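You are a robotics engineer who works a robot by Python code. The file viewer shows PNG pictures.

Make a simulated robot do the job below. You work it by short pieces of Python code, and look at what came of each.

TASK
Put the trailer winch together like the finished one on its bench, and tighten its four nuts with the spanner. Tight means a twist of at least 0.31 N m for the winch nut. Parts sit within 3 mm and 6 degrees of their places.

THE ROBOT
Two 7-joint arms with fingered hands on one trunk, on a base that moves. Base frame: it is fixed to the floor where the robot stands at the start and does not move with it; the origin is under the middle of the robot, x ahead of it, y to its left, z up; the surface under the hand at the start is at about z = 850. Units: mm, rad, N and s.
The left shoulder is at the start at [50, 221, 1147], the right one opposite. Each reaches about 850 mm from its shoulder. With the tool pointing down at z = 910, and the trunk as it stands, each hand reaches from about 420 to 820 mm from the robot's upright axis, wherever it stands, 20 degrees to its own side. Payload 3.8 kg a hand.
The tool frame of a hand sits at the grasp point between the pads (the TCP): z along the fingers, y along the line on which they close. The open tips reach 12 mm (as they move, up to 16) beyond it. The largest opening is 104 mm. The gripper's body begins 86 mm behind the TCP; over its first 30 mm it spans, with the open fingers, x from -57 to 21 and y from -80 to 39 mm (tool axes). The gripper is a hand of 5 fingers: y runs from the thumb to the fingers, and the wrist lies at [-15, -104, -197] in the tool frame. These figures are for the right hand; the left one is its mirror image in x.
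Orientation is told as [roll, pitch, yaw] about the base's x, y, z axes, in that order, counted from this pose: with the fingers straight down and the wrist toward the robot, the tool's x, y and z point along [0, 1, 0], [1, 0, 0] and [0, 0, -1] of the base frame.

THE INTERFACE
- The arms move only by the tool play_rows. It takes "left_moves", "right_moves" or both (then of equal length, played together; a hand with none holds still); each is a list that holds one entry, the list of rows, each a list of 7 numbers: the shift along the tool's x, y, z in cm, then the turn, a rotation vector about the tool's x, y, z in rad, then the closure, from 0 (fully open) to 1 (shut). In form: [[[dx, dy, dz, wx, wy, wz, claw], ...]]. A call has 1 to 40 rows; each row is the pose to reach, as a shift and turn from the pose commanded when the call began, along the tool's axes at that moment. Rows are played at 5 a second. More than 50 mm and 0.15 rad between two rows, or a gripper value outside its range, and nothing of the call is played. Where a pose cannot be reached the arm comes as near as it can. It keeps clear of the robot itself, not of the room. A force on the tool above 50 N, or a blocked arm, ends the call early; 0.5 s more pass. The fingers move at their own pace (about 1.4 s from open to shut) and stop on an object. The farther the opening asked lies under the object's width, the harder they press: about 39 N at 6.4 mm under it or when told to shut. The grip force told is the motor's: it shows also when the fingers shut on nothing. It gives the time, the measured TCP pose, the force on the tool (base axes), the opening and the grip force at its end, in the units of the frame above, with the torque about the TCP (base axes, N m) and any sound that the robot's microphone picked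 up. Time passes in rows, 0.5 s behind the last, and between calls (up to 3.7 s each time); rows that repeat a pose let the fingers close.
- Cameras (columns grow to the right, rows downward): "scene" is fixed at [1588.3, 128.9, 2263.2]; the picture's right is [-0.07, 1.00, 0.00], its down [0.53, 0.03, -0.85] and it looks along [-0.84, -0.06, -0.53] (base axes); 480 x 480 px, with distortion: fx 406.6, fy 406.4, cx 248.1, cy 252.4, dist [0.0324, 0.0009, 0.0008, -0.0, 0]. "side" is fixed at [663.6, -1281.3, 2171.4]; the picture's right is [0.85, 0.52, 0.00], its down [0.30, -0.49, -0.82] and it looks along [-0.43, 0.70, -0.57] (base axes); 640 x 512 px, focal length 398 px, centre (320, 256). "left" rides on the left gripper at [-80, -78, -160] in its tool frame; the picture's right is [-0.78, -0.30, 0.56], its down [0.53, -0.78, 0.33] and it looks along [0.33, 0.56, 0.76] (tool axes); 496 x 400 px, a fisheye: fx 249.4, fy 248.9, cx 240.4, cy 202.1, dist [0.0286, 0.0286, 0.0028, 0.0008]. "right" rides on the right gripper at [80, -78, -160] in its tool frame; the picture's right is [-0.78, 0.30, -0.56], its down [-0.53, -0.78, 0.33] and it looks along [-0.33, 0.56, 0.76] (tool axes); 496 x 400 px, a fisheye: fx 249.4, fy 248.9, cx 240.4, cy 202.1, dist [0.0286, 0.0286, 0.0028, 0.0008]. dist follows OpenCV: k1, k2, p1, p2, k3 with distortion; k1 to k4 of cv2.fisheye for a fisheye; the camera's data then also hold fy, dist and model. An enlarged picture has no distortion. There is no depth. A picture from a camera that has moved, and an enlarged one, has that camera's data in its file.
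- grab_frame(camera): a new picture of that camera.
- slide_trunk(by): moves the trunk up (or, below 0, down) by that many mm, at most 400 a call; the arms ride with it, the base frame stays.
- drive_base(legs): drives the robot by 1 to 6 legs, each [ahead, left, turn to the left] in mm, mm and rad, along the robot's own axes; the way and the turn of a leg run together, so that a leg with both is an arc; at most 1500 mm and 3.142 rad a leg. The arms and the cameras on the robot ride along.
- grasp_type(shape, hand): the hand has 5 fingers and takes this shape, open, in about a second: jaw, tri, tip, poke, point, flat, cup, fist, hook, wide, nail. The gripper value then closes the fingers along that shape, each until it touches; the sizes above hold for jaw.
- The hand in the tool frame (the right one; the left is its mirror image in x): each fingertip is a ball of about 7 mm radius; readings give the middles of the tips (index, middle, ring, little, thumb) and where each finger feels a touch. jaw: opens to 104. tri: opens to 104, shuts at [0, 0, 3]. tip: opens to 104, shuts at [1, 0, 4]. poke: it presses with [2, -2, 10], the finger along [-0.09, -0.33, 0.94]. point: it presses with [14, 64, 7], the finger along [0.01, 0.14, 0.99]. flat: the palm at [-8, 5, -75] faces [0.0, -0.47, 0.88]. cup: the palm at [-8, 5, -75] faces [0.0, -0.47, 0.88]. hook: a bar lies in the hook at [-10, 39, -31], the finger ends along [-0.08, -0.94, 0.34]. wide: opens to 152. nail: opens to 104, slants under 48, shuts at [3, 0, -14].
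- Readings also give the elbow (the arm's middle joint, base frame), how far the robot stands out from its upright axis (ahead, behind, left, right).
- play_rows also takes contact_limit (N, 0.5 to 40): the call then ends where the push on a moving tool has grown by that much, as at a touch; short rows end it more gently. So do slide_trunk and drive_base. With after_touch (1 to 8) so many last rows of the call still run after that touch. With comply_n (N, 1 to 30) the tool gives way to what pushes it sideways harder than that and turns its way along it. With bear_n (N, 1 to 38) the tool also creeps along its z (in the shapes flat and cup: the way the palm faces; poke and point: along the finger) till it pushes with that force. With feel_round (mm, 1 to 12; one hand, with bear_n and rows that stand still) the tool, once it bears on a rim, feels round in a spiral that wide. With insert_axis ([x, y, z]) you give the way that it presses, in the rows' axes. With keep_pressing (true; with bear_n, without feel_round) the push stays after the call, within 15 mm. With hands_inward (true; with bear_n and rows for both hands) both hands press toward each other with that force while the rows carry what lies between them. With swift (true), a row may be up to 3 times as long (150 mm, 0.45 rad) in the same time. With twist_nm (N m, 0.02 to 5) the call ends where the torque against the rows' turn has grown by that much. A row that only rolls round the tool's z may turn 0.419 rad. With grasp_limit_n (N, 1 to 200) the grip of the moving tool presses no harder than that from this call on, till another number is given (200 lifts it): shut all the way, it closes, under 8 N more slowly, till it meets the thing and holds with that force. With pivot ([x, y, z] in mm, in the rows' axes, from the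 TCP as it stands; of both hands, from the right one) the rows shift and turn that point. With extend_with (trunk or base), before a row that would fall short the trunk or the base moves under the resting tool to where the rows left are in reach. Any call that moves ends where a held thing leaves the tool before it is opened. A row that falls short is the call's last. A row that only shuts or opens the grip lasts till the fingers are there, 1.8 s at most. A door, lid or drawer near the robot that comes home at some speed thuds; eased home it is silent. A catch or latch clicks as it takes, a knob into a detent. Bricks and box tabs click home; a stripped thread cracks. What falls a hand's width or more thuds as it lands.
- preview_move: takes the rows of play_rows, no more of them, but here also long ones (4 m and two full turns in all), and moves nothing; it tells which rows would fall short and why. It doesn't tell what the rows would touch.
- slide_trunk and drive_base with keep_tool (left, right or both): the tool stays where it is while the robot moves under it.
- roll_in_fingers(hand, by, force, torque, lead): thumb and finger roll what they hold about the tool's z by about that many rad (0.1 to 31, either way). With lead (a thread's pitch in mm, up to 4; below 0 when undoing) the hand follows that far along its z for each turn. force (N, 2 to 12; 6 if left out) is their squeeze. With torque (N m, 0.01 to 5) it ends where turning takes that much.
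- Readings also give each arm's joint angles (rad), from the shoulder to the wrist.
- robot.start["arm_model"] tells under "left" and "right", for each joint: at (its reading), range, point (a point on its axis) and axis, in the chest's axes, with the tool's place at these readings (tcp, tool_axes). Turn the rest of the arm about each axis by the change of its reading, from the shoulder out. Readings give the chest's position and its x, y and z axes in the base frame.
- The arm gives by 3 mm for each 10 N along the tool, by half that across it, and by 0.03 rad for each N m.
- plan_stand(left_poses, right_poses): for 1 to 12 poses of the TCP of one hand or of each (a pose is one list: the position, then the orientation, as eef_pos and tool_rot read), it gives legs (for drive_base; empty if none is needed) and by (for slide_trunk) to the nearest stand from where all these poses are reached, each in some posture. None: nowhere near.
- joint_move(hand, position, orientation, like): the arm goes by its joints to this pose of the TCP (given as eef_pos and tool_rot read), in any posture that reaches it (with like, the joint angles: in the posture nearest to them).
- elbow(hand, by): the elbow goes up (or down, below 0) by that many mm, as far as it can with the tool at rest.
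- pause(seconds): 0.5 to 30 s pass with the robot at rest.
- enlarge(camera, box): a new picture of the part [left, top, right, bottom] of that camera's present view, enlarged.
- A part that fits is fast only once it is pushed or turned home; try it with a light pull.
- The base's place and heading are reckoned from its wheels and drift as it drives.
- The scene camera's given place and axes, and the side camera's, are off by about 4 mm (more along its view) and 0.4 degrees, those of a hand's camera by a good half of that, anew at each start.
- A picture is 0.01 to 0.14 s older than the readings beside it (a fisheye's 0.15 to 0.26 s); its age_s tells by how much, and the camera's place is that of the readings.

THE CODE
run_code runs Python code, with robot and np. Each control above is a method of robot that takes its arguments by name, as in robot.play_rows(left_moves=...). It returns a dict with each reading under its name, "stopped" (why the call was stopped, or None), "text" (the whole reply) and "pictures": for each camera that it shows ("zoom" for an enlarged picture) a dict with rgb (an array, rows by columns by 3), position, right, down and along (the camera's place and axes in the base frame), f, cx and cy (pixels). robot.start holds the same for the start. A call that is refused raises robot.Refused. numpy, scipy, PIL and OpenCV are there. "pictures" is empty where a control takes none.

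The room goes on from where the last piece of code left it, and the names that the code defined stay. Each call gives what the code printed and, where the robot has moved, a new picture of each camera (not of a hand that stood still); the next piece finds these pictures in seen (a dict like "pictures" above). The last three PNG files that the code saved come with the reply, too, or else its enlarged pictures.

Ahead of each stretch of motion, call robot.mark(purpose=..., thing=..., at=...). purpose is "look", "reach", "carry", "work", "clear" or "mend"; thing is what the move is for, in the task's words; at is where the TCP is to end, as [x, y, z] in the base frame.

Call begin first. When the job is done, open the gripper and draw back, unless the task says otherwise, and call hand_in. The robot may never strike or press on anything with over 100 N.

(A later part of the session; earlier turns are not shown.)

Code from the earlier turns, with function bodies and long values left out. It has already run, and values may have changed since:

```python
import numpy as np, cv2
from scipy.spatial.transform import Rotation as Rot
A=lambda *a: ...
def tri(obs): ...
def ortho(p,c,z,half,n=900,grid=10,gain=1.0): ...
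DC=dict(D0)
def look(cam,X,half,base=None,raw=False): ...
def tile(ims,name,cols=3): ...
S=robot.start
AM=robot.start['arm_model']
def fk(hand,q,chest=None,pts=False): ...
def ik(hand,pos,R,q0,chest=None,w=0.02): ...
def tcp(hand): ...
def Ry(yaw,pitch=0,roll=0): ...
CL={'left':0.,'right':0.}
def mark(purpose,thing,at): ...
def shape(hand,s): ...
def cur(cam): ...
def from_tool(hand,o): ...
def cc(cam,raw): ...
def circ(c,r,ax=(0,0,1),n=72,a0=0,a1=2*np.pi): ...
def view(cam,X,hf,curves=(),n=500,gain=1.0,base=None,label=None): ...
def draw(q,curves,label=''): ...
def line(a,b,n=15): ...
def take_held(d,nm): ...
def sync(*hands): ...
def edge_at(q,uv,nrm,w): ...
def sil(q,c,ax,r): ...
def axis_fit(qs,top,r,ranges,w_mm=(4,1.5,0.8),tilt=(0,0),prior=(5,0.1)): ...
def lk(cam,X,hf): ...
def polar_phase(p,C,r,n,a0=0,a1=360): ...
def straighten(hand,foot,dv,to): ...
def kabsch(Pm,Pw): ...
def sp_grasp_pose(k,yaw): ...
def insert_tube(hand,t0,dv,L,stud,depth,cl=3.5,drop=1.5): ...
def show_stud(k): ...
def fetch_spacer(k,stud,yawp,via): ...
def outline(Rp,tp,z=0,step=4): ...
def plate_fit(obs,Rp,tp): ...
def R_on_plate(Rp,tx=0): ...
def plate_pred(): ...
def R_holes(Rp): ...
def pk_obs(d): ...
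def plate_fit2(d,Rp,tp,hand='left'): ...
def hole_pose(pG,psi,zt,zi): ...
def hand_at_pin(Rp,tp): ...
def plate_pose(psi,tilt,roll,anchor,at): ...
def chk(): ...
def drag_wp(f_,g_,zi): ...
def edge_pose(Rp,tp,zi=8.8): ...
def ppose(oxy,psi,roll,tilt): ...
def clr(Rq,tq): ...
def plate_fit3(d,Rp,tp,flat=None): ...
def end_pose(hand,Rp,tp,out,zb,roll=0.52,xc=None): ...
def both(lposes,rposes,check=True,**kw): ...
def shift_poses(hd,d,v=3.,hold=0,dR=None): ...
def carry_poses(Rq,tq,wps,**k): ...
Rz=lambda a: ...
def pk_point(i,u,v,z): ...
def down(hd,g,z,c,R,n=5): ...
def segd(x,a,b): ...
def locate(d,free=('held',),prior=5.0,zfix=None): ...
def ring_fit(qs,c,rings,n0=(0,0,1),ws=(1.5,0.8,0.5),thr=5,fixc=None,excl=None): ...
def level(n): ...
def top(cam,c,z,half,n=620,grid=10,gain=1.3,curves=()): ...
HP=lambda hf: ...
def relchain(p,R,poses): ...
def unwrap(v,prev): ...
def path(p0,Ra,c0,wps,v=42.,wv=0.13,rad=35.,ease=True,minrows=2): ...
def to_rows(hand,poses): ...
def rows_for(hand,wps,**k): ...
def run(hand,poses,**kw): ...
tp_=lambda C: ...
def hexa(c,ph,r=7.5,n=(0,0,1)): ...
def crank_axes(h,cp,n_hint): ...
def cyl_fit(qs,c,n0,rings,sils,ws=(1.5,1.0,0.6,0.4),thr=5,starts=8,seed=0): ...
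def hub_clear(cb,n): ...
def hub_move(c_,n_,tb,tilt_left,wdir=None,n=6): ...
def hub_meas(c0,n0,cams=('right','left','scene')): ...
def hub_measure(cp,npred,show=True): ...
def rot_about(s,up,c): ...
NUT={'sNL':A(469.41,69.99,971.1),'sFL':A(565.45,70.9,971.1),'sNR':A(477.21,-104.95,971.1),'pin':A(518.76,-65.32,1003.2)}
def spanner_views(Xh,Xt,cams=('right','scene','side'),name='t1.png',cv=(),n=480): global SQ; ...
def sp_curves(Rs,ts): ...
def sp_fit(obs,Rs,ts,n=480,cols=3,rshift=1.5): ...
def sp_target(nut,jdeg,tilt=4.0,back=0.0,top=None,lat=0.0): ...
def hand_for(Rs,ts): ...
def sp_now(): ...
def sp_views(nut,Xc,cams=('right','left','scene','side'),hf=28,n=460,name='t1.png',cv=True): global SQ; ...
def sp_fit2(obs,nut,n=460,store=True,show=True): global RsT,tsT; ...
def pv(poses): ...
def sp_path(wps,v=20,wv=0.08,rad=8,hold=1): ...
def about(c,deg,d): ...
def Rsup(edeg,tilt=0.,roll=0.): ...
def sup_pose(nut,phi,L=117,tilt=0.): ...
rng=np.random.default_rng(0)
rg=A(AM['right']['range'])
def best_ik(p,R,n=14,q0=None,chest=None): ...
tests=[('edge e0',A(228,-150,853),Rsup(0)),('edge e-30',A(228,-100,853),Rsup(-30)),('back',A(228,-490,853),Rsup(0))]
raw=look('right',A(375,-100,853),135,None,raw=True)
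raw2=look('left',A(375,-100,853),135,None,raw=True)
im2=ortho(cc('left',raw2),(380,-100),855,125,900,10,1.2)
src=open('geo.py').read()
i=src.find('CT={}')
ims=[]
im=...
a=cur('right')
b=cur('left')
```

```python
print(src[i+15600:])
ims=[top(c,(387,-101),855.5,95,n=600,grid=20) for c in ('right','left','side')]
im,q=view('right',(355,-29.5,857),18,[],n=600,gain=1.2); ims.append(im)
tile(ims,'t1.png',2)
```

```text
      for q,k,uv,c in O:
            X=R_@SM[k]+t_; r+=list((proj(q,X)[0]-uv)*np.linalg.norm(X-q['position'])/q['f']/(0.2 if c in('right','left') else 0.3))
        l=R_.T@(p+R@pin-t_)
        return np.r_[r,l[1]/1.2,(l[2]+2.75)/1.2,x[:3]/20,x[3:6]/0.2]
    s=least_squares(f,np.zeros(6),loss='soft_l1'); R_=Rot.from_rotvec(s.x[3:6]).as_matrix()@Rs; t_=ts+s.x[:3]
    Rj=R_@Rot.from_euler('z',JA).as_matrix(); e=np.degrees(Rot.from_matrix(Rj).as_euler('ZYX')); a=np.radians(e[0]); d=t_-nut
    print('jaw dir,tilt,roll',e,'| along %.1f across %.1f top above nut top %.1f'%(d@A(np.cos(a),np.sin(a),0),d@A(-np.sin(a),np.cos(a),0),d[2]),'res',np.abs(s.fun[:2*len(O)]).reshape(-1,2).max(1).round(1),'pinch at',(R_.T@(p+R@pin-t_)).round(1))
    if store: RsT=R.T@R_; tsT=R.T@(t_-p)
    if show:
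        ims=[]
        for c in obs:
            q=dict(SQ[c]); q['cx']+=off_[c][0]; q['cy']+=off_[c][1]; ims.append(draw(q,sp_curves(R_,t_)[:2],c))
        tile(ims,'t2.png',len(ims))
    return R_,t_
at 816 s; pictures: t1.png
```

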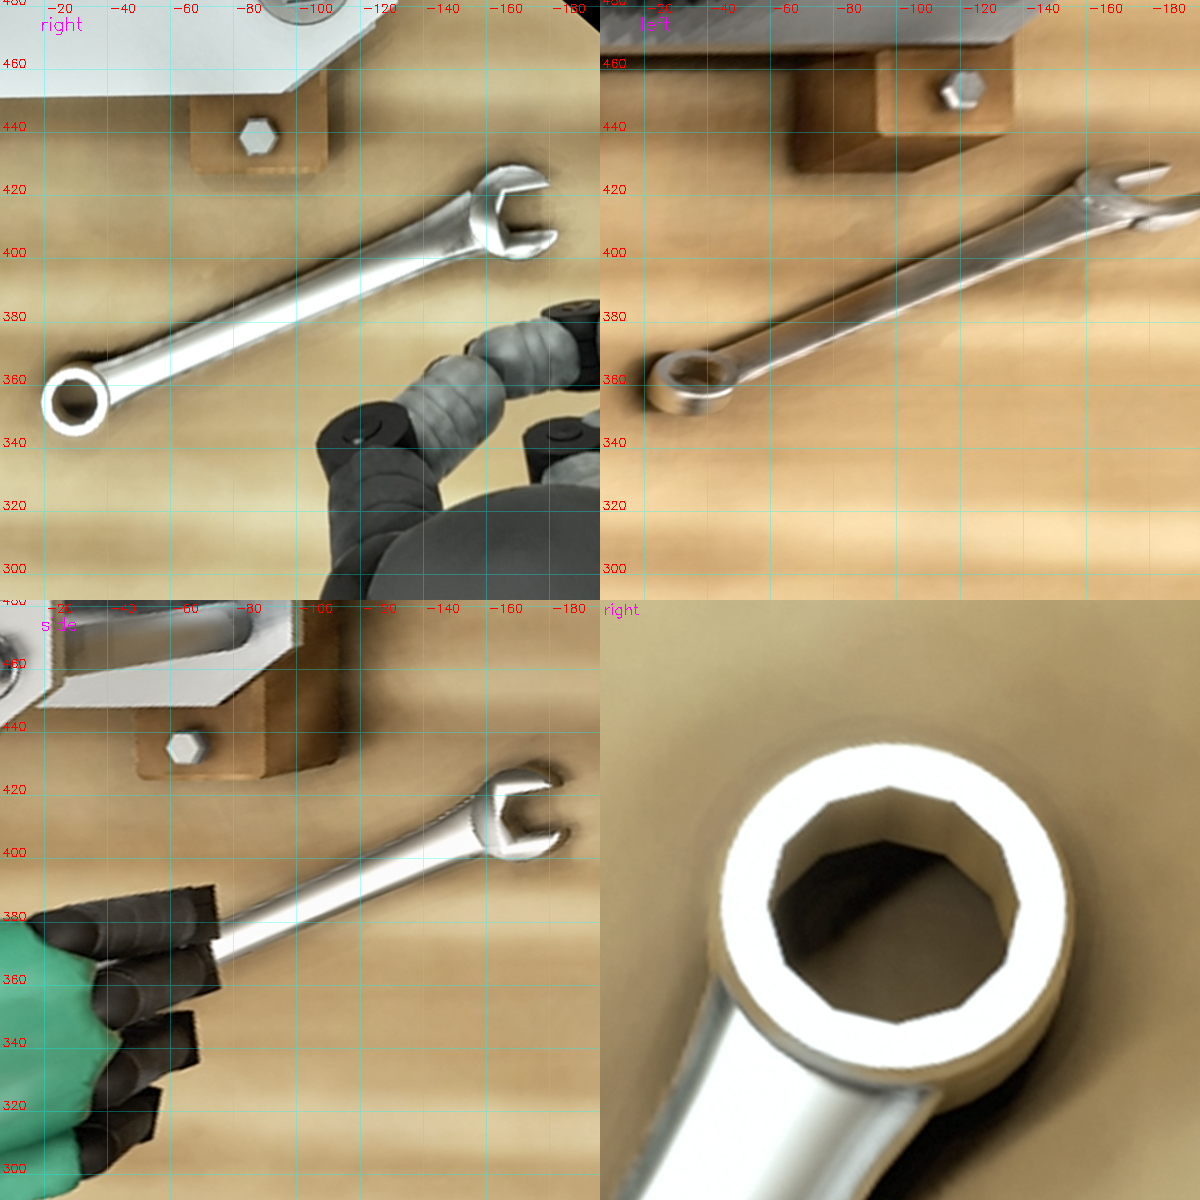

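```python
Q={}; ims=[]
for k,X in (('ring',(357,-31,860)),('head',(415,-168,856))):
    for c in ('right','left','scene','side'):
        im,q=view(c,X,24,[],n=400,gain=1.2); Q[k,c]=q; ims.append(im)
tile(ims,'t1.png',4)
print(cur('left')['position'],cur('right')['position'],DC)
```

```text
[ 288.5  235.3 1179.2] [ 454.  -110.6 1151.7] {'scene': array([-2.03,  2.02,  7.03,  0.  , -0.01, -0.  ]), 'side': array([ 1.03,  0.04, -4.26,  0.  ,  0.  , -0.  ]), 'left': array([ 0.23,  1.03, -2.25, -0.  , -0.  ,  0.  ]), 'right': array([-0.57,  0.58, -4.09,  0.  , -0.  ,  0.  ])}
at 816 s; pictures: t1.png
```

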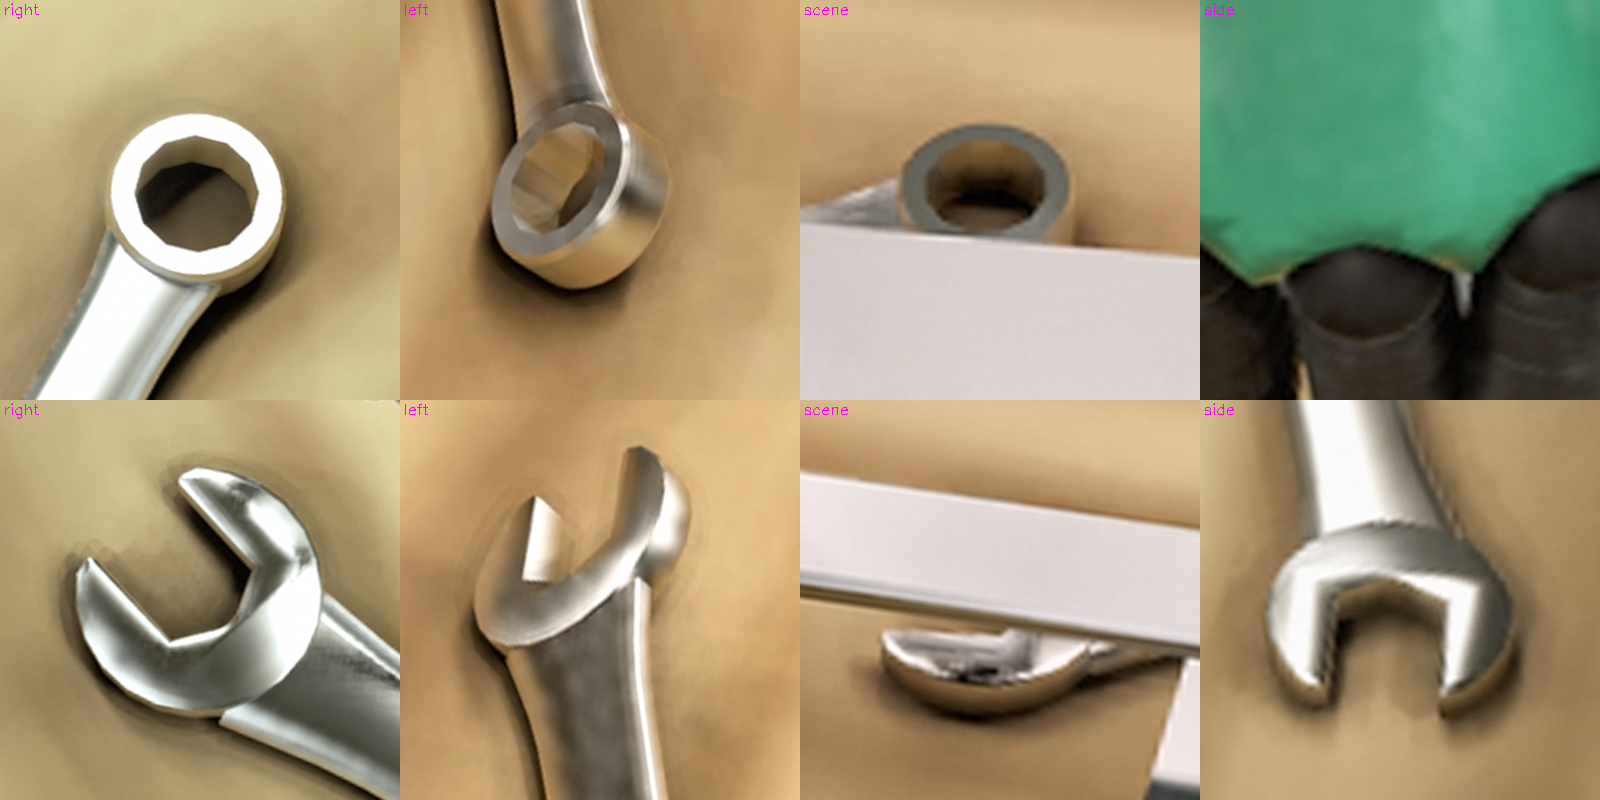

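```python
print(tri([(Q['ring','right'],197,193),(Q['ring','scene'],986-800,181)]))
print(tri([(Q['head','right'],92,559-400),(Q['head','side'],1447-1200,703-400)]),tri([(Q['head','right'],179,482-400),(Q['head','side'],1322-1200,690-400)]))
rg=A(AM['right']['range']); print(rg.T)
p0,R0_=tcp('right')
def dragposes(P0_,y0,P1_,y1,n=10):
    return [(A(P0_)+(A(P1_)-A(P0_))*t,Ry(np.radians(y0+(y1-y0)*t)),0.9) for t in np.linspace(0,1,n)]
for P1_,y1 in [((226,-100,845),80),((226,-150,845),90),((226,-200,845),95),((226,-260,845),95),((226,-60,845),65)]:
    ps=path(p0,R0_,1.0,[(A(365,-53,900),Ry(np.radians(23)),0.76),(A(365,-53,843),Ry(np.radians(23)),0.76)])
    ps+=dragposes((365,-53,845),23,P1_,y1)
    rows=to_rows('right',ps); t=robot.preview_move(right_moves=[rows])['text']; print(P1_,y1,len(rows),t[:500])
    o=best_ik(A(P1_),Ry(np.radians(y1)),n=6); print('   ',[(round(m,2),q.round(1)) for m,q in o[:2]])
```

```text
(array([357.83, -32.25, 864.53]), array([0.4, 0.4]))
(array([ 423.08, -180.12,  853.  ]), array([0.41, 0.41])) (array([ 408.62, -182.16,  853.89]), array([0.01, 0.01]))
[[-1.15 -0.4  -2.57  0.03 -2.86 -2.01 -3.  ]
 [ 2.97  2.57  2.57  2.51  2.86  2.01  3.  ]]
(226, -100, 845) 80 27 right hand would fall short: row 19 (row 19: joint 5 at its end (1 is at the shoulder); short by 16.0 mm and 0.105 rad; another posture of the arm reaches the last pose; with extend_with the robot looks for a place from which the rows are in reach)
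right fingertips at the last pose, as now bent (base frame): [[224.0, -95.0, 857.0], [235.0, -106.0, 892.0], [250.0, -112.0, 899.0], [261.0, -114.0, 906.0], [223.0, -107.0, 860.0]]
    [(np.float64(0.23), array([ 0.2,  1.1, -1. ,  2.3,  1. , -0.7, -0.5])), (np.float64(0.23), array([ 0.2,  1.1, -1. ,  2.3,  1. , -0.7, -0.5]))]
(226, -150, 845) 90 27 right hand would fall short: row 19, 26, 27 (row 19: joint 5 at its end (1 is at the shoulder); short by 19.0 mm and 0.122 rad; another posture of the arm reaches the last pose; with extend_with the robot looks for a place from which the rows are in reach)
right fingertips at the last pose, as now bent (base frame): [[223.0, -145.0, 857.0], [236.0, -154.0, 892.0], [252.0, -157.0, 899.0], [263.0, -158.0, 906.0], [224.0, -157.0, 860.0]]
    [(np.float64(0.29), array([ 0.2,  1.2, -0.9,  2.2,  1.3, -0.8, -0.9])), (np.float64(0.29), array([ 0.1,  1.2, -0.9,  2.2,  1.3, -0.8, -0.9]))]
(226, -200, 845) 95 27 right hand would fall short: row 19, 25, 26, 27 (row 19: joint 5 at its end (1 is at the shoulder); short by 23.0 mm and 0.14 rad; another posture of the arm reaches the last pose; with extend_with the robot looks for a place from which the rows are in reach)
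right fingertips at the last pose, as now bent (base frame): [[222.0, -196.0, 857.0], [236.0, -204.0, 892.0], [252.0, -205.0, 899.0], [263.0, -205.0, 906.0], [225.0, -208.0, 860.0]]
    [(np.float64(0.34), array([ 0.4,  1.4, -1.1,  2.2, -1.5,  0.7,  1.9]))]
(226, -260, 845) 95 27 right hand would fall short: row 24, 25, 26, 27 (row 24: joint 3, 7 at its end (1 is at the shoulder); short by 17.0 mm and 0.087 rad; another posture of the arm reaches the last pose; with extend_with the robot looks for a place from which the rows are in reach)
right fingertips at the last pose, as now bent (base frame): [[223.0, -256.0, 857.0], [236.0, -264.0, 892.0], [253.0, -265.0, 899.0], [264.0, -265.0, 906.0], [225.0, -268.0, 860.0]]
    [(np.float64(0.42), array([-0.1,  1.5, -0.7,  2.1,  1.9, -0.7, -1.5])), (np.float64(0.42), array([ 0.2,  1.5, -1. ,  2.1, -1.2,  0.7,  1.6]))]
(226, -60, 845) 65 27 right hand would fall short: row 19, 20, 21 (row 19: joint 5 at its end (1 is at the shoulder); short by 15.0 mm and 0.07 rad; another posture of the arm reaches the last pose; with extend_with the robot looks for a place from which the rows are in reach)
right fingertips at the last pose, as now bent (base frame): [[225.0, -54.0, 857.0], [233.0, -68.0, 892.0], [246.0, -77.0, 899.0], [256.0, -83.0, 906.0], [221.0, -66.0, 860.0]]
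    [(np.float64(0.19), array([-0.5,  0.3, -0.3,  2.3, -2.6,  1.2,  2.4])), (np.float64(0.19), array([ 0.2,  1. , -1.1,  2.3,  0.5, -0.8,  0.1]))]
at 816 s; pictures: scene, side
```

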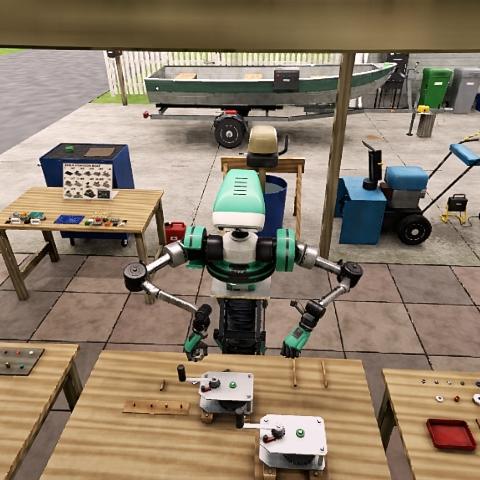

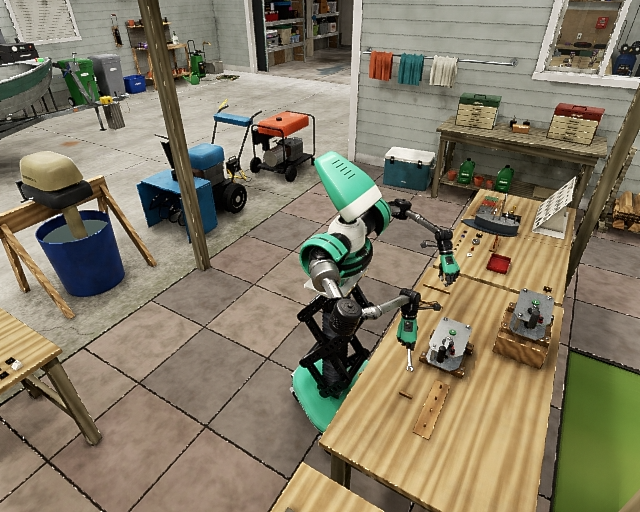

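```python
pl,Rl=tcp('left')
def chain(hand,poses,q0,w=0.05,chest=None):
    q=A(q0); out=[]
    for p,R,c in poses:
        q,e1,e2,m=ik(hand,A(p),R,q,chest,w=w); out.append((q.copy(),e1,e2,m.min(),m.argmin()))
    return out
for P1_,y1 in [((226,-50,845),60),((226,-20,845),60),((226,-80,845),65),((226,-50,845),75),((226,0,845),55)]:
    ps=path(pl,Rl,CL['left'],[(A(365,-53,900),Ry(np.radians(23)),0.76),(A(365,-53,843),Ry(np.radians(23)),0.76)])
    ps+=dragposes((365,-53,845),23,P1_,y1)
    rows=to_rows('left',ps); t=robot.preview_move(left_moves=[rows])['text']; print(P1_,y1,len(rows),t[:330].replace('\n',' '))
    o=chain('left',ps,S['left_joint angles']); print('   ',o[-10][0].round(2),o[-1][0].round(2),[round(x[3],2) for x in o[-10:]],round(max(x[1] for x in o),1))
```

```text
(226, -50, 845) 60 23 every row is in reach left fingertips at the last pose, as now bent (base frame): [[235.0, -39.0, 857.0], [216.0, -49.0, 891.0], [200.0, -43.0, 899.0], [190.0, -38.0, 906.0], [221.0, -64.0, 859.0]]
    [ 1.14  0.14 -1.87  1.69  0.51 -1.65  2.15] [ 1.07 -0.08 -1.95  1.72  0.9  -2.01  3.  ] [np.float64(0.36), np.float64(0.32), np.float64(0.28), np.float64(0.25), np.float64(0.22), np.float64(0.19), np.float64(0.16), np.float64(0.12), np.float64(0.03), np.float64(0.0)] 0.2
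(226, -20, 845) 60 23 every row is in reach left fingertips at the last pose, as now bent (base frame): [[235.0, -9.0, 857.0], [216.0, -19.0, 891.0], [200.0, -13.0, 899.0], [190.0, -9.0, 906.0], [221.0, -34.0, 859.0]]
    [ 1.14  0.14 -1.87  1.69  0.51 -1.65  2.15] [ 1.07  0.02 -1.96  1.82  0.87 -2.01  3.  ] [np.float64(0.36), np.float64(0.32), np.float64(0.28), np.float64(0.25), np.float64(0.22), np.float64(0.19), np.float64(0.16), np.float64(0.1), np.float64(0.01), np.float64(0.0)] 1.2
(226, -80, 845) 65 23 left hand would fall short: row 23 (row 23: joint 6, 7 at its end (1 is at the shoulder); short by 5.0 mm and 0.017 rad; the last pose is in reach with the trunk moved by 50.0 mm; with extend_with the robot looks for a place from which the rows are in reach) left fingertips at the last pose, as now bent (base frame): [[234.0, -6
    [ 1.14  0.14 -1.87  1.69  0.51 -1.65  2.15] [ 1.03 -0.18 -1.91  1.56  0.93 -2.01  3.  ] [np.float64(0.36), np.float64(0.31), np.float64(0.28), np.float64(0.24), np.float64(0.21), np.float64(0.17), np.float64(0.14), np.float64(0.1), np.float64(0.01), np.float64(0.0)] 3.1
(226, -50, 845) 75 23 left hand would fall short: row 22, 23 (row 22: joint 6, 7 at its end (1 is at the shoulder); short by 8.0 mm and 0.052 rad; the last pose is in reach with the trunk moved by -50.0 mm; with extend_with the robot looks for a place from which the rows are in reach) left fingertips at the last pose, as now bent (base frame): [[232.
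    [ 1.14  0.14 -1.87  1.69  0.51 -1.65  2.15] [ 0.99 -0.04 -1.82  1.61  0.93 -2.01  3.  ] [np.float64(0.36), np.float64(0.31), np.float64(0.27), np.float64(0.23), np.float64(0.2), np.float64(0.17), np.float64(0.09), np.float64(0.0), np.float64(0.0), np.float64(0.0)] 14.6
(226, 0, 845) 55 23 every row is in reach left fingertips at the last pose, as now bent (base frame): [[236.0, 10.0, 857.0], [216.0, 2.0, 891.0], [201.0, 9.0, 899.0], [191.0, 15.0, 906.0], [219.0, -14.0, 859.0]]
    [ 1.14  0.14 -1.87  1.69  0.51 -1.65  2.15] [ 1.15  0.06 -2.04  1.92  0.88 -1.95  3.  ] [np.float64(0.36), np.float64(0.32), np.float64(0.29), np.float64(0.26), np.float64(0.23), np.float64(0.2), np.float64(0.17), np.float64(0.14), np.float64(0.06), np.float64(0.0)] 0.1
at 816 s; pictures: scene, side
```

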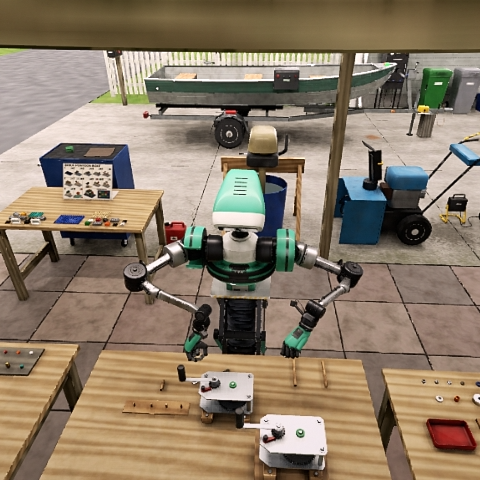

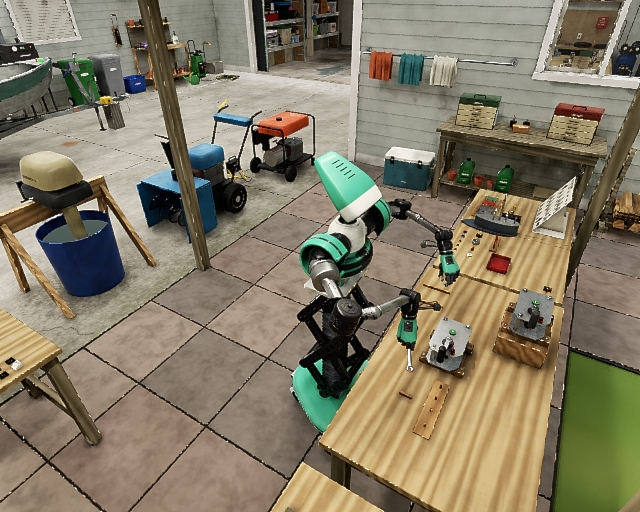

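```python
def flip(q):
    q=A(q).copy(); q[4]=(q[4]+2*np.pi)%(2*np.pi)-np.pi; q[5]*=-1; q[6]=(q[6]+2*np.pi)%(2*np.pi)-np.pi; return q
q0=A(S['right_joint angles'])
def elb(q): return fk('right',q,pts=True)[2][3]
for nm,P_,R_ in [('pinch',A(365,-53,843),Ry(np.radians(23))),('mid',A(300,-80,845),Ry(np.radians(55))),('end',A(226,-110,845),Ry(np.radians(82))),('edge',A(228,-110,853),Rsup(-10)),
                 ('sNR172',)+sup_pose(NUT['sNR'],172,121),('sNR130',)+sup_pose(NUT['sNR'],130,121),('pin185',)+sup_pose(NUT['pin'],185,121),('pin145',)+sup_pose(NUT['pin'],145,121),
                 ('sNL201',)+sup_pose(NUT['sNL'],201,121),('sNL160',)+sup_pose(NUT['sNL'],160,121),('sFL148',)+sup_pose(NUT['sFL'],148,121),('sFL110',)+sup_pose(NUT['sFL'],110,121)]:
    o=best_ik(P_,R_,n=16); seen_=[]
    print(nm,P_.round(0))
    for m,q in o:
        if all(np.abs(q-s).max()>0.35 for s in seen_):
            seen_.append(q); print('    ',round(m,2),q.round(2),elb(q).round(0))
        if len(seen_)>=4: break
```

```text
pinch [365. -53. 843.]
     0.45 [ 0.62  0.79 -1.33  2.07  0.22 -1.06  1.01] [ 150. -407. 1097.]
     0.45 [ 0.27  0.66 -0.95  2.07  0.16 -1.12  0.71] [  92. -381. 1046.]
     0.45 [-0.06  0.37 -0.59  2.07  0.07 -1.16  0.31] [  19. -311. 1001.]
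     0.0 [ 1.32  0.72 -2.07  2.06 -2.86  0.95 -1.61] [ 242. -393. 1202.]
mid [300. -80. 845.]
     0.32 [ 0.29  0.97 -1.02  2.19  0.61 -0.8   0.15] [  81. -448. 1106.]
     0.23 [-0.33  0.26 -0.26  2.19 -2.63  1.24  2.52] [ -54. -287. 1004.]
end [ 226. -110.  845.]
     0.24 [-0.36  0.71 -0.32  2.27 -2.2   1.16  2.26] [ -44. -403. 1059.]
     0.24 [ 0.22  1.16 -1.    2.27  1.05 -0.73 -0.54] [  59. -479. 1147.]
     0.03 [ 1.63  1.   -2.53  2.27 -2.48  0.26 -2.88] [ 190. -458. 1262.]
     0.0 [ 2.97  2.16  2.57  2.28  1.01 -0.92 -0.7 ] [   7. -455. 1104.]
edge [ 228. -110.  853.]
     0.45 [-0.36  1.19 -0.61  2.06  1.89 -0.45  1.55] [  -6. -486. 1158.]
     0.45 [-0.01  1.3  -1.02  2.06 -1.02  0.33 -1.74] [  29. -495. 1177.]
     0.11 [ 2.85  1.91  2.44  2.06  1.94 -0.42  1.52] [   3. -489. 1163.]
     0.09 [ 1.3   1.22 -2.47  2.06 -2.6  -0.22  0.06] [ 124. -488. 1223.]
sNR172 [357. -92. 968.]
     0.44 [ 0.48  1.25 -1.01  2.07  1.92 -0.65  1.96] [  82. -490. 1183.]
     0.44 [ 0.78  1.29 -1.35  2.07 -1.11  0.57 -1.24] [  97. -493. 1206.]
     0.44 [-0.01  1.   -0.41  2.07  1.65 -0.93  2.05] [  39. -460. 1112.]
     0.44 [ 0.23  1.17 -0.71  2.07 -1.33  0.75 -1.13] [  65. -483. 1157.]
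sNR130 [397. -15. 968.]
     0.24 [ 0.89  0.95 -1.63  2.28  0.01 -0.79 -2.  ] [ 164. -441. 1153.]
     0.24 [-0.41 -0.08 -0.28  2.28  0.28 -1.06  2.55] [ -81. -188. 1006.]
     0.01 [-0.33  0.17 -0.38  2.28 -2.85  0.99 -0.32] [ -57. -260. 1000.]
pin185 [ 399.  -79. 1000.]
     0.68 [ 0.47  0.94 -0.7   1.83  1.84 -1.16  1.91] [ 118. -445. 1121.]
     0.68 [ 0.93  1.1  -1.29  1.83 -1.01  0.92 -1.36] [ 147. -468. 1190.]
     0.68 [ 0.61  1.02 -0.88  1.83 -1.2   1.07 -1.27] [ 128. -457. 1146.]
     0.05 [-1.04  2.51  0.29  1.83 -2.69 -0.69  0.76] [ 243. -386. 1372.]
pin145 [ 418.    1. 1000.]
     0.31 [ 0.19  0.71 -0.68  2.21 -2.42  0.87 -0.06] [  79. -398. 1054.]
     0.3 [ 1.33  0.97 -1.89  2.21  0.38 -0.47 -2.23] [ 198. -445. 1221.]
     0.3 [-0.16  0.   -0.23  2.21  0.56 -1.31  2.45] [  -9. -216.  989.]
     0.0 [-1.15  2.57  0.54  2.21 -0.42 -0.48 -0.97] [ 262. -367. 1353.]
sNL201 [358.  23. 968.]
     0.8 [ 0.69  0.71 -1.03  1.71  1.8  -1.18  1.83] [ 176. -392. 1102.]
     0.8 [ 0.95  0.78 -1.36  1.72 -1.14  1.01 -1.37] [ 202. -406. 1147.]
sNL160 [355. 108. 968.]
     0.41 [ 0.34  0.57 -0.99  2.1  -2.44  0.83 -0.16] [ 112. -357. 1038.]
     0.41 [ 1.32  0.65 -1.97  2.1   0.3  -0.44 -2.2 ] [ 254. -375. 1199.]
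     0.41 [-0.16  0.02 -0.48  2.1   0.56 -1.23  2.37] [ -13. -213.  989.]
sFL148 [461. 132. 968.]
     0.69 [ 1.31  0.46 -1.87  1.8   0.39 -0.48 -2.13] [ 278. -326. 1194.]
     0.31 [ 0.67  0.44 -1.17  1.8  -2.55  0.74  0.2 ] [ 191. -319. 1065.]
     0.3 [ 0.09 -0.1  -0.5   1.8   0.41 -1.1   2.57] [  61. -177.  994.]
sFL110 [521. 183. 968.]
     0.39 [ 1.   -0.01 -1.55  1.39  0.08 -1.13 -1.82] [ 258. -188. 1115.]
     0.18 [ 1.5  -0.14 -2.1   1.39 -2.68  1.    1.84] [ 300. -153. 1237.]
     0.13 [ 0.38 -0.24 -0.88  1.39  2.73  1.03  0.67] [ 131. -128. 1026.]
at 816 s; pictures: none, as the robot has not moved
```

```python
HP=A([[0,0,5],[24,50,-40],[-58,50,-50],[24,-50,-40],[24,-80,-100],[-57,39,-110],[21,39,-110],[80,-78,-160],[-15,-104,-197]])
for P_,yw in [((345,-60,930),23),((330,-80,960),23)]:
    qt=ik('right',A(P_),Ry(np.radians(yw)),A(0.7,0.8,-1.35,2.1,0.22,-1.0,1.0),w=0.01)[0]; print(P_,qt.round(2))
    for t in np.linspace(0,1,11):
        p,R=fk('right',q0+(qt-q0)*t); X=HP@R.T+p
        print(round(t,1),p.round(0),'z-axis',R[:,2].round(2),'xmax',X[:,0].max().round(0),'zmin',X[:,2].min().round(0),'cam',X[7].round(0))
```

```text
(345, -60, 930) [ 0.82  0.9  -1.37  2.33  0.38 -1.23  1.06]
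0.0 [ 398. -134.  965.] z-axis [ 0.02  0.4  -0.92] xmax 452.0 zmin 961.0 cam [ 452. -110. 1151.]
0.1 [352. -53. 962.] z-axis [-0.04  0.71 -0.71] xmax 437.0 zmin 954.0 cam [ 437. -108. 1129.]
0.2 [319.  17. 989.] z-axis [ 0.02  0.9  -0.43] xmax 416.0 zmin 956.0 cam [ 416. -108. 1103.]
0.3 [ 309.   68. 1032.] z-axis [ 0.19  0.96 -0.18] xmax 388.0 zmin 986.0 cam [ 388. -105. 1078.]
0.4 [ 323.   95. 1075.] z-axis [ 0.43  0.9  -0.05] xmax 356.0 zmin 1030.0 cam [ 352.  -97. 1057.]
0.5 [ 355.  100. 1102.] z-axis [ 0.66  0.75 -0.08] xmax 367.0 zmin 1047.0 cam [ 313.  -83. 1047.]
0.6 [ 391.   85. 1102.] z-axis [ 0.79  0.56 -0.25] xmax 395.0 zmin 1050.0 cam [ 277.  -65. 1050.]
0.7 [ 417.   56. 1076.] z-axis [ 0.78  0.36 -0.5 ] xmax 421.0 zmin 1056.0 cam [ 251.  -46. 1062.]
0.8 [ 421.   19. 1030.] z-axis [ 0.62  0.2  -0.76] xmax 448.0 zmin 1025.0 cam [ 239.  -30. 1078.]
0.9 [397. -20. 976.] z-axis [ 0.34  0.08 -0.94] xmax 451.0 zmin 972.0 cam [ 238.  -20. 1089.]
1.0 [345. -60. 930.] z-axis [-0. -0. -1.] xmax 414.0 zmin 925.0 cam [ 242.  -17. 1090.]
(330, -80, 960) [ 0.9   1.01 -1.38  2.45  0.46 -1.25  1.09]
0.0 [ 398. -134.  965.] z-axis [ 0.02  0.4  -0.92] xmax 452.0 zmin 961.0 cam [ 452. -110. 1151.]
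0.1 [350. -55. 965.] z-axis [-0.04  0.71 -0.7 ] xmax 435.0 zmin 957.0 cam [ 435. -111. 1132.]
0.2 [316.  13. 995.] z-axis [ 0.02  0.91 -0.42] xmax 413.0 zmin 963.0 cam [ 413. -113. 1109.]
0.3 [ 305.   62. 1042.] z-axis [ 0.2   0.96 -0.18] xmax 382.0 zmin 996.0 cam [ 382. -112. 1086.]
0.4 [ 317.   87. 1088.] z-axis [ 0.44  0.9  -0.05] xmax 350.0 zmin 1044.0 cam [ 344. -106. 1069.]
0.5 [ 347.   88. 1117.] z-axis [ 0.66  0.75 -0.09] xmax 359.0 zmin 1062.0 cam [ 304.  -93. 1062.]
0.6 [ 382.   71. 1121.] z-axis [ 0.79  0.56 -0.26] xmax 386.0 zmin 1068.0 cam [ 267.  -77. 1068.]
0.7 [ 406.   41. 1097.] z-axis [ 0.78  0.37 -0.51] xmax 410.0 zmin 1076.0 cam [ 240.  -61. 1084.]
0.8 [ 408.    3. 1054.] z-axis [ 0.61  0.21 -0.76] xmax 436.0 zmin 1049.0 cam [ 226.  -47. 1103.]
0.9 [ 383.  -38. 1003.] z-axis [ 0.34  0.09 -0.94] xmax 437.0 zmin 998.0 cam [ 224.  -38. 1117.]
1.0 [330. -80. 960.] z-axis [-0. -0. -1.] xmax 399.0 zmin 955.0 cam [ 227.  -37. 1120.]
at 816 s; pictures: none, as the robot has not moved
```

```python
for P1_,y1 in [((199,-40,845),55),((199,-70,845),55),((199,-100,845),55),((199,-70,845),50),((199,0,845),55)]:
    ps=path(pl,Rl,CL['left'],[(A(355,-30,900),Ry(np.radians(5)),0.7),(A(355,-30,843),Ry(np.radians(5)),0.7)])
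    ps+=dragposes((355,-30,845),5,P1_,y1)
    rows=to_rows('left',ps); t=robot.preview_move(left_moves=[rows])['text']; print(P1_,y1,len(rows),t[:200].replace('\n',' '))
    o=chain('left',ps,S['left_joint angles']); print('   ',o[-10][0].round(2),o[-1][0].round(2),A([x[3] for x in o[-10:]]),round(max(x[1] for x in o),1))
for y in (-10,-50,-80,-110):
  for e in (-17,):
    R_=Rsup(e); P_=A(228,y,853)
    ps=path(p0,R0_,1.0,[(P_-150*R_[:,2]+[0,0,60],R_,0.7),(P_-60*R_[:,2],R_,0.7),(P_,R_,0.7)],v=60,wv=0.2)
    print(y,e,len(ps),pv(ps))
    o=chain('right',ps,S['right_joint angles']); print('   ',o[-1][0].round(2),A([x[3] for x in o]).min())
```

```text
(199, -40, 845) 55 21 left hand would fall short: row 21 (row 21: joint 6, 7 at its end (1 is at the shoulder); short by 3.0 mm and 0.017 rad; the last pose is in reach with the trunk moved by 100.0 mm; with extend_with th
    [ 0.85  0.38 -1.62  1.88  0.16 -1.55  1.67] [ 1.07 -0.06 -2.    1.82  0.87 -2.01  3.  ] [0.45 0.37 0.31 0.27 0.23 0.19 0.16 0.12 0.04 0.  ] 2.2
(199, -70, 845) 55 21 every row is in reach left fingertips at the last pose, as now bent (base frame): [[209.0, -60.0, 857.0], [189.0, -68.0, 891.0], [174.0, -61.0, 899.0], [164.0, -55.0, 906.0], [192.0, -84.0, 859.0]]
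    [ 0.85  0.38 -1.62  1.88  0.16 -1.55  1.67] [ 1.06 -0.17 -1.99  1.71  0.9  -2.01  3.  ] [0.45 0.36 0.31 0.27 0.23 0.19 0.15 0.11 0.06 0.  ] 0.6
(199, -100, 845) 55 21 every row is in reach left fingertips at the last pose, as now bent (base frame): [[209.0, -90.0, 857.0], [189.0, -98.0, 891.0], [174.0, -91.0, 899.0], [164.0, -85.0, 906.0], [192.0, -114.0, 859.0]]
    [ 0.85  0.38 -1.62  1.88  0.16 -1.55  1.67] [ 1.06 -0.27 -2.    1.59  0.94 -1.99  2.99] [0.45 0.36 0.31 0.27 0.23 0.19 0.15 0.1  0.06 0.02] 0.1
(199, -70, 845) 50 21 every row is in reach left fingertips at the last pose, as now bent (base frame): [[210.0, -61.0, 857.0], [189.0, -67.0, 891.0], [175.0, -59.0, 899.0], [166.0, -53.0, 906.0], [191.0, -83.0, 859.0]]
    [ 0.85  0.38 -1.62  1.88  0.16 -1.55  1.67] [ 1.12 -0.19 -2.05  1.74  0.92 -1.96  2.98] [0.45 0.37 0.32 0.28 0.24 0.2  0.16 0.12 0.09 0.02] 0.1
(199, 0, 845) 55 21 left hand would fall short: row 21 (row 21: joint 6, 7 at its end (1 is at the shoulder); short by 5.0 mm and 0.035 rad; the last pose is in reach with the trunk moved by 100.0 mm; with extend_with th
    [ 0.85  0.38 -1.62  1.88  0.16 -1.55  1.67] [ 1.07  0.08 -2.01  1.96  0.82 -2.01  3.  ] [0.45 0.37 0.31 0.27 0.23 0.19 0.15 0.11 0.03 0.  ] 3.1
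-10 -17 11 every row is in reach
    [ 0.73  1.06 -1.89  2.13 -0.45 -0.21 -2.1 ] 0.05913668131649885
-50 -17 11 every row is in reach
    [-0.21  1.09 -0.85  2.14 -1.92  0.28 -0.9 ] 0.08313307989922913
-80 -17 11 every row is in reach
    [ 0.32  1.27 -1.45  2.13 -1.26  0.05 -1.41] 0.10303913295318123
-110 -17 11 every row is in reach
    [-0.13  1.3  -0.96  2.11 -1.01  0.19 -1.72] 0.11552269029740447
at 816 s; pictures: scene, side
```

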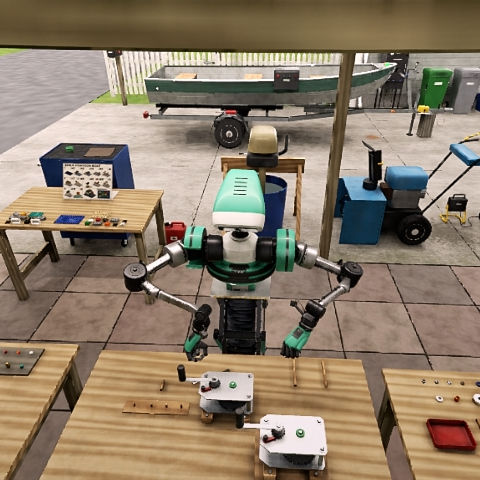

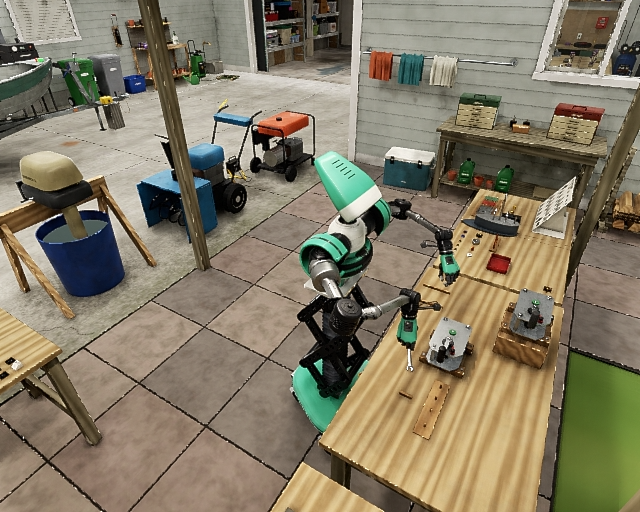

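```python
Rw=Rsup(-20); Pk=A(228,-110,853); Pw=Pk-185*Rw[:,2]+[0,0,35]
mark('mend','spanner (right hand waits at the bench edge, left goes to its ring)',(356,-31,885))
shape('right','tri')
p0,R0_=tcp('right'); pl,Rl=tcp('left')
Rm_=R0_@Rot.from_rotvec(0.6*Rot.from_matrix(R0_.T@Rw).as_rotvec()).as_matrix()
rp=path(p0,R0_,0.,[(A(215,-250,985),Rm_,0.4),(Pw,Rw,0.66)],v=40,wv=0.135,rad=60)
lp=path(pl,Rl,CL['left'],[(A(360,40,985),Ry(np.radians(-10)),0.72),(A(356,-31,885),Ry(np.radians(5)),0.68)],v=24,wv=0.08,rad=60)
BB=A([[x,y,z] for x in(-58,24) for y in(-68,74) for z in(-129,11)])
print(len(rp),len(lp))
for p,R,c in rp[::2]:
    X=BB@R.T+p; on=X[X[:,0]>240]; print(p.round(0),'lowest over bench',on[:,2].min().round(0) if len(on) else None,'xmax',X[:,0].max().round(0))
print(min(np.linalg.norm(a[0]-b[0]) for a,b in zip(lp,rp+[rp[-1]]*20)))
print(pv(rp))
```

```text
right tri [[8.1, 53.9, 3.8], [-9.8, 52.2, 4.0], [-24.3, -7.4, -55.8], [-34.9, -8.2, -62.0], [-0.4, -54.9, 2.2]] 92.2
12 16
[ 386. -142.  967.] lowest over bench 919.0 xmax 427.0
[ 332. -176.  973.] lowest over bench 911.0 xmax 368.0
[ 271. -214.  979.] lowest over bench 919.0 xmax 304.0
[ 221. -247.  971.] lowest over bench 903.0 xmax 250.0
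[ 189. -268.  934.] lowest over bench None xmax 216.0
[ 168. -282.  894.] lowest over bench None xmax 194.0
317.0556564603063
right hand would fall short: row 5, 6, 7 (row 5: joint 4 at its end (1 is at the shoulder); short by 20.0 mm and 0.07 rad; another posture of the arm reaches the last pose; with extend_with the robot looks for a place from which the rows are in reach)
at 817 s; pictures: scene, right, side
```

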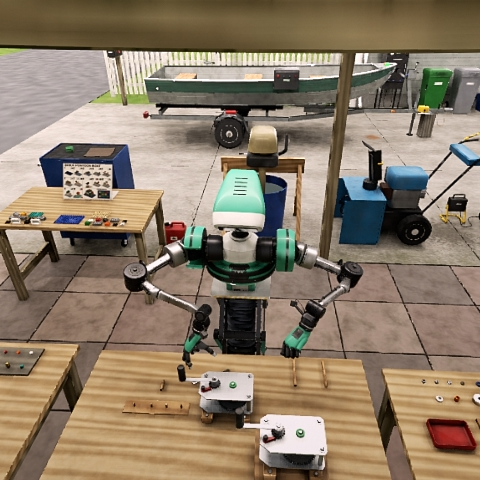

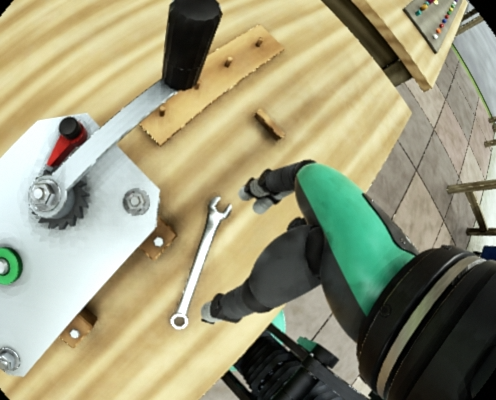

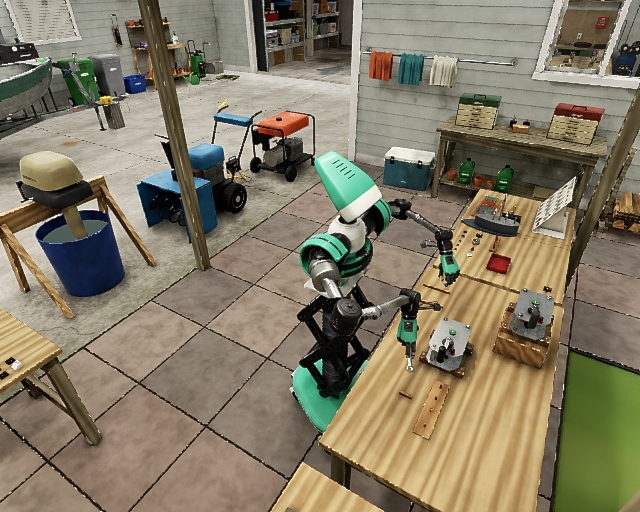

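```python
Q={}; ims=[]
for k,X in (('ring',(356,-31,858)),('head',(415,-168,856))):
    for c in ('right','left','scene','side'):
        im,q=view(c,X,24,[],n=400,gain=1.2); Q[k,c]=q; ims.append(im)
tile(ims,'t1.png',4)
Pw=Pk-190*Rw[:,2]+[15,0,20]
Rm_=R0_@Rot.from_rotvec(0.75*Rot.from_matrix(R0_.T@Rw).as_rotvec()).as_matrix()
for mid in [(250,-270,955),(240,-290,950)]:
    rp=path(p0,R0_,0.,[(A(mid),Rm_,0.5),(Pw,Rw,0.62)],v=36,wv=0.125,rad=60)
    print(len(rp),pv(rp))
    print([(X[X[:,0]>245][:,2].min().round(0) if (X[:,0]>245).any() else None) for X in [BB@R.T+p for p,R,c in rp]])
```

```text
13 every row is in reach
[np.float64(917.0), np.float64(910.0), np.float64(902.0), np.float64(895.0), np.float64(889.0), np.float64(884.0), np.float64(890.0), np.float64(882.0), np.float64(869.0), np.float64(848.0), None, None, None]
13 every row is in reach
[np.float64(917.0), np.float64(910.0), np.float64(901.0), np.float64(894.0), np.float64(887.0), np.float64(881.0), np.float64(888.0), np.float64(880.0), np.float64(868.0), np.float64(849.0), None, None, None]
at 817 s; pictures: scene, right, side, t1.png
```

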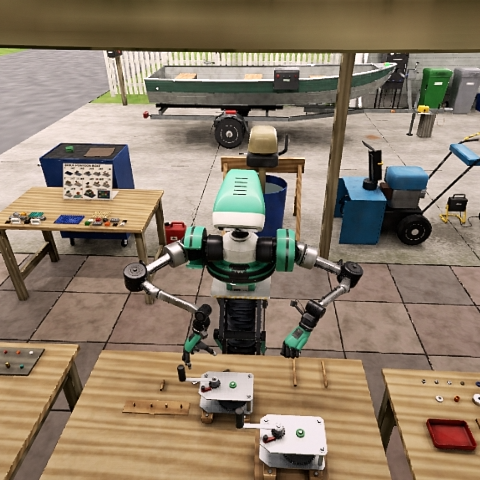

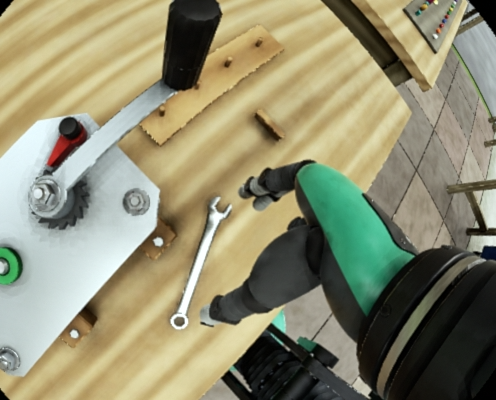

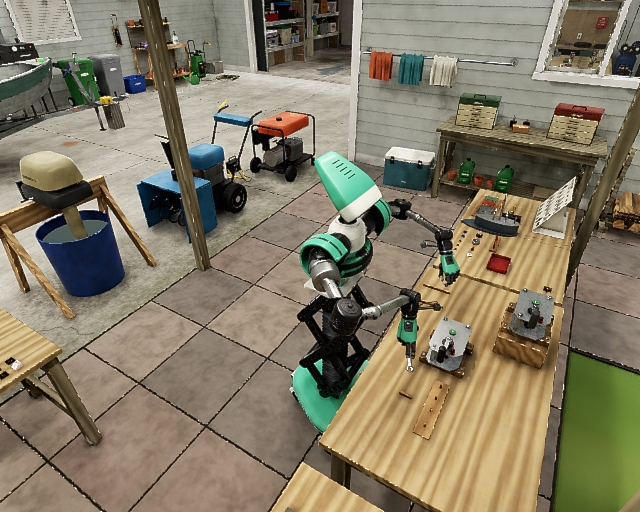

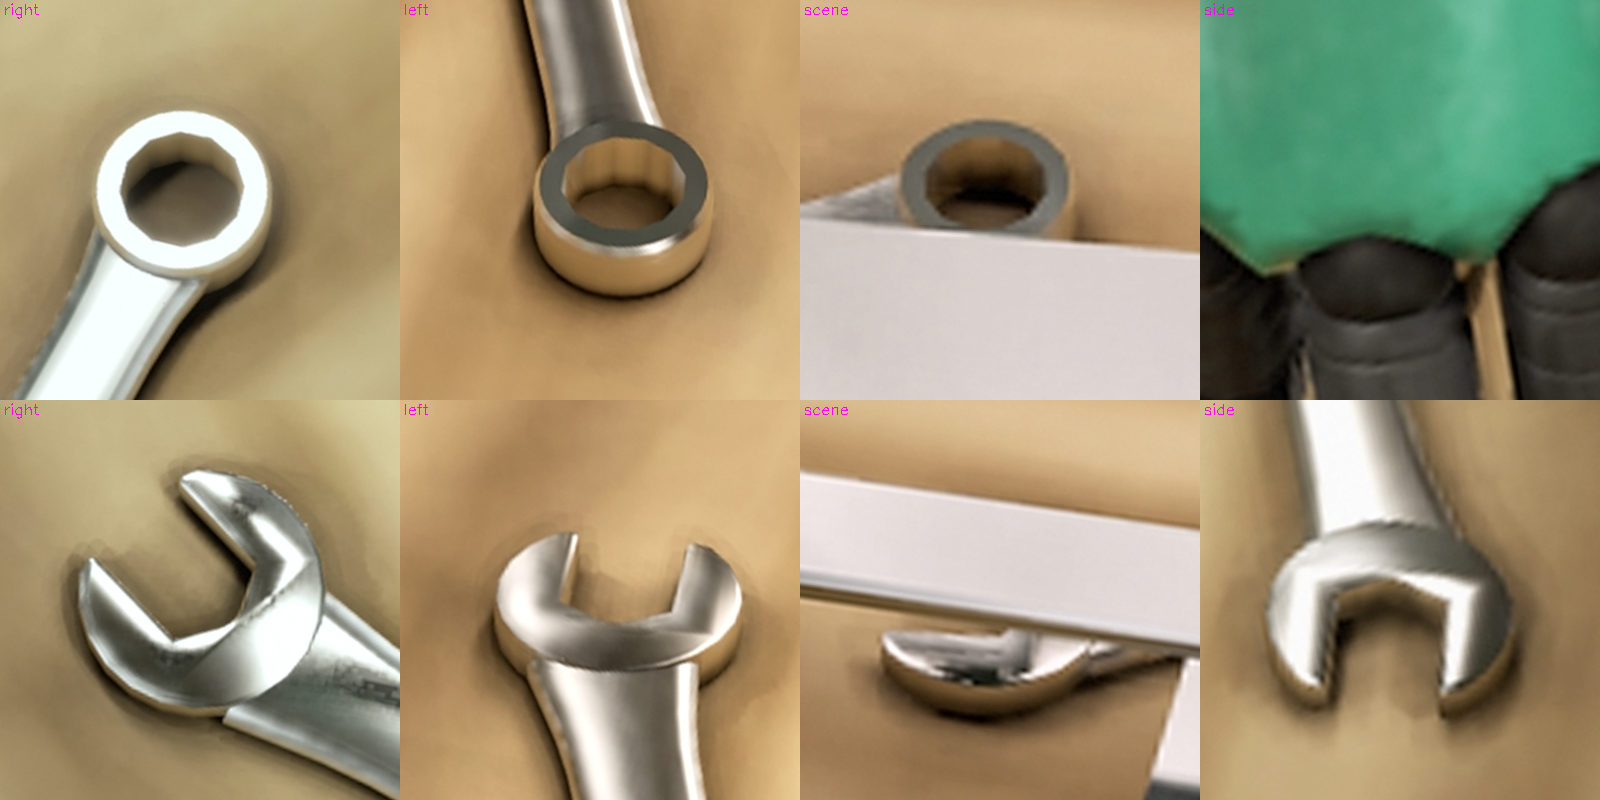

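```python
Xr,e=tri([(Q['ring','right'],183,189),(Q['ring','left'],223,184),(Q['ring','scene'],185,177)]); print(Xr,e)
Xa=tri([(Q['head','right'],93,159),(Q['head','left'],177,133),(Q['head','side'],247,303)]); Xb=tri([(Q['head','right'],180,84),(Q['head','left'],290,145),(Q['head','side'],122,290)]); print(Xa,Xb)
Pw=Pk-190*Rw[:,2]+[10,0,25]
Rm_=R0_@Rot.from_rotvec(0.85*Rot.from_matrix(R0_.T@Rw).as_rotvec()).as_matrix()
rp=path(p0,R0_,0.,[(A(205,-280,950),Rm_,0.58),(Pw,Rw,0.62)],v=34,wv=0.12,rad=40)
print(len(rp),pv(rp)); lo=[(X[X[:,0]>240][:,2].min().round(0) if (X[:,0]>240).any() else 999) for X in [BB@R.T+p for p,R,c in rp]]; print(lo)
hov=A(Xr[0],Xr[1],880)
lp=path(pl,Rl,CL['left'],[(A(358,20,965),Ry(np.radians(-5)),0.72),(hov,Ry(np.radians(5)),0.68)],v=27,wv=0.09,rad=60); lp+=[lp[-1]]
if 'every row' in pv(rp) and min(lo)>868:
    mark('mend','spanner (reach for its ring after it slipped)',hov)
    both(lp,rp); print(S['left_joint angles'],S['right_joint angles'])
```

```text
[353.94 -32.66 859.7 ] [0.55 0.35 0.42]
(array([ 422.85, -180.73,  854.39]), array([0.94, 1.08, 0.94])) (array([ 408.55, -182.42,  854.75]), array([0.76, 0.75, 0.4 ]))
14 every row is in reach
[np.float64(917.0), np.float64(911.0), np.float64(903.0), np.float64(895.0), np.float64(889.0), np.float64(884.0), np.float64(891.0), np.float64(886.0), np.float64(882.0), np.float64(875.0), 999, 999, 999, 999]
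L t 820.5 pos [352.8, -32.6, 877.6] rot [0.004, -0.001, 0.084] F [-0.1, 1.0, -0.4] T [-0.01, 0.0, 0.0] w 31.5 gf 0.0
R t 820.5 pos [173.9, -289.3, 876.7] rot [1.507, 1.568, -0.41] F [-0.5, 0.8, 0.8] T [-0.01, -0.03, 0.03] w 40.1 gf 0.0
    left joints allow a turn about the tool's z of: [4.363, -0.873] | right joints allow a turn about the tool's z of: [2.094, -0.175]
[0.349, 0.258, -1.107, 1.965, -0.202, -1.641, 1.175] [1.484, 1.932, -2.56, 1.963, -0.438, 0.677, -2.407]
at 820 s; pictures: scene, right, left, side
```

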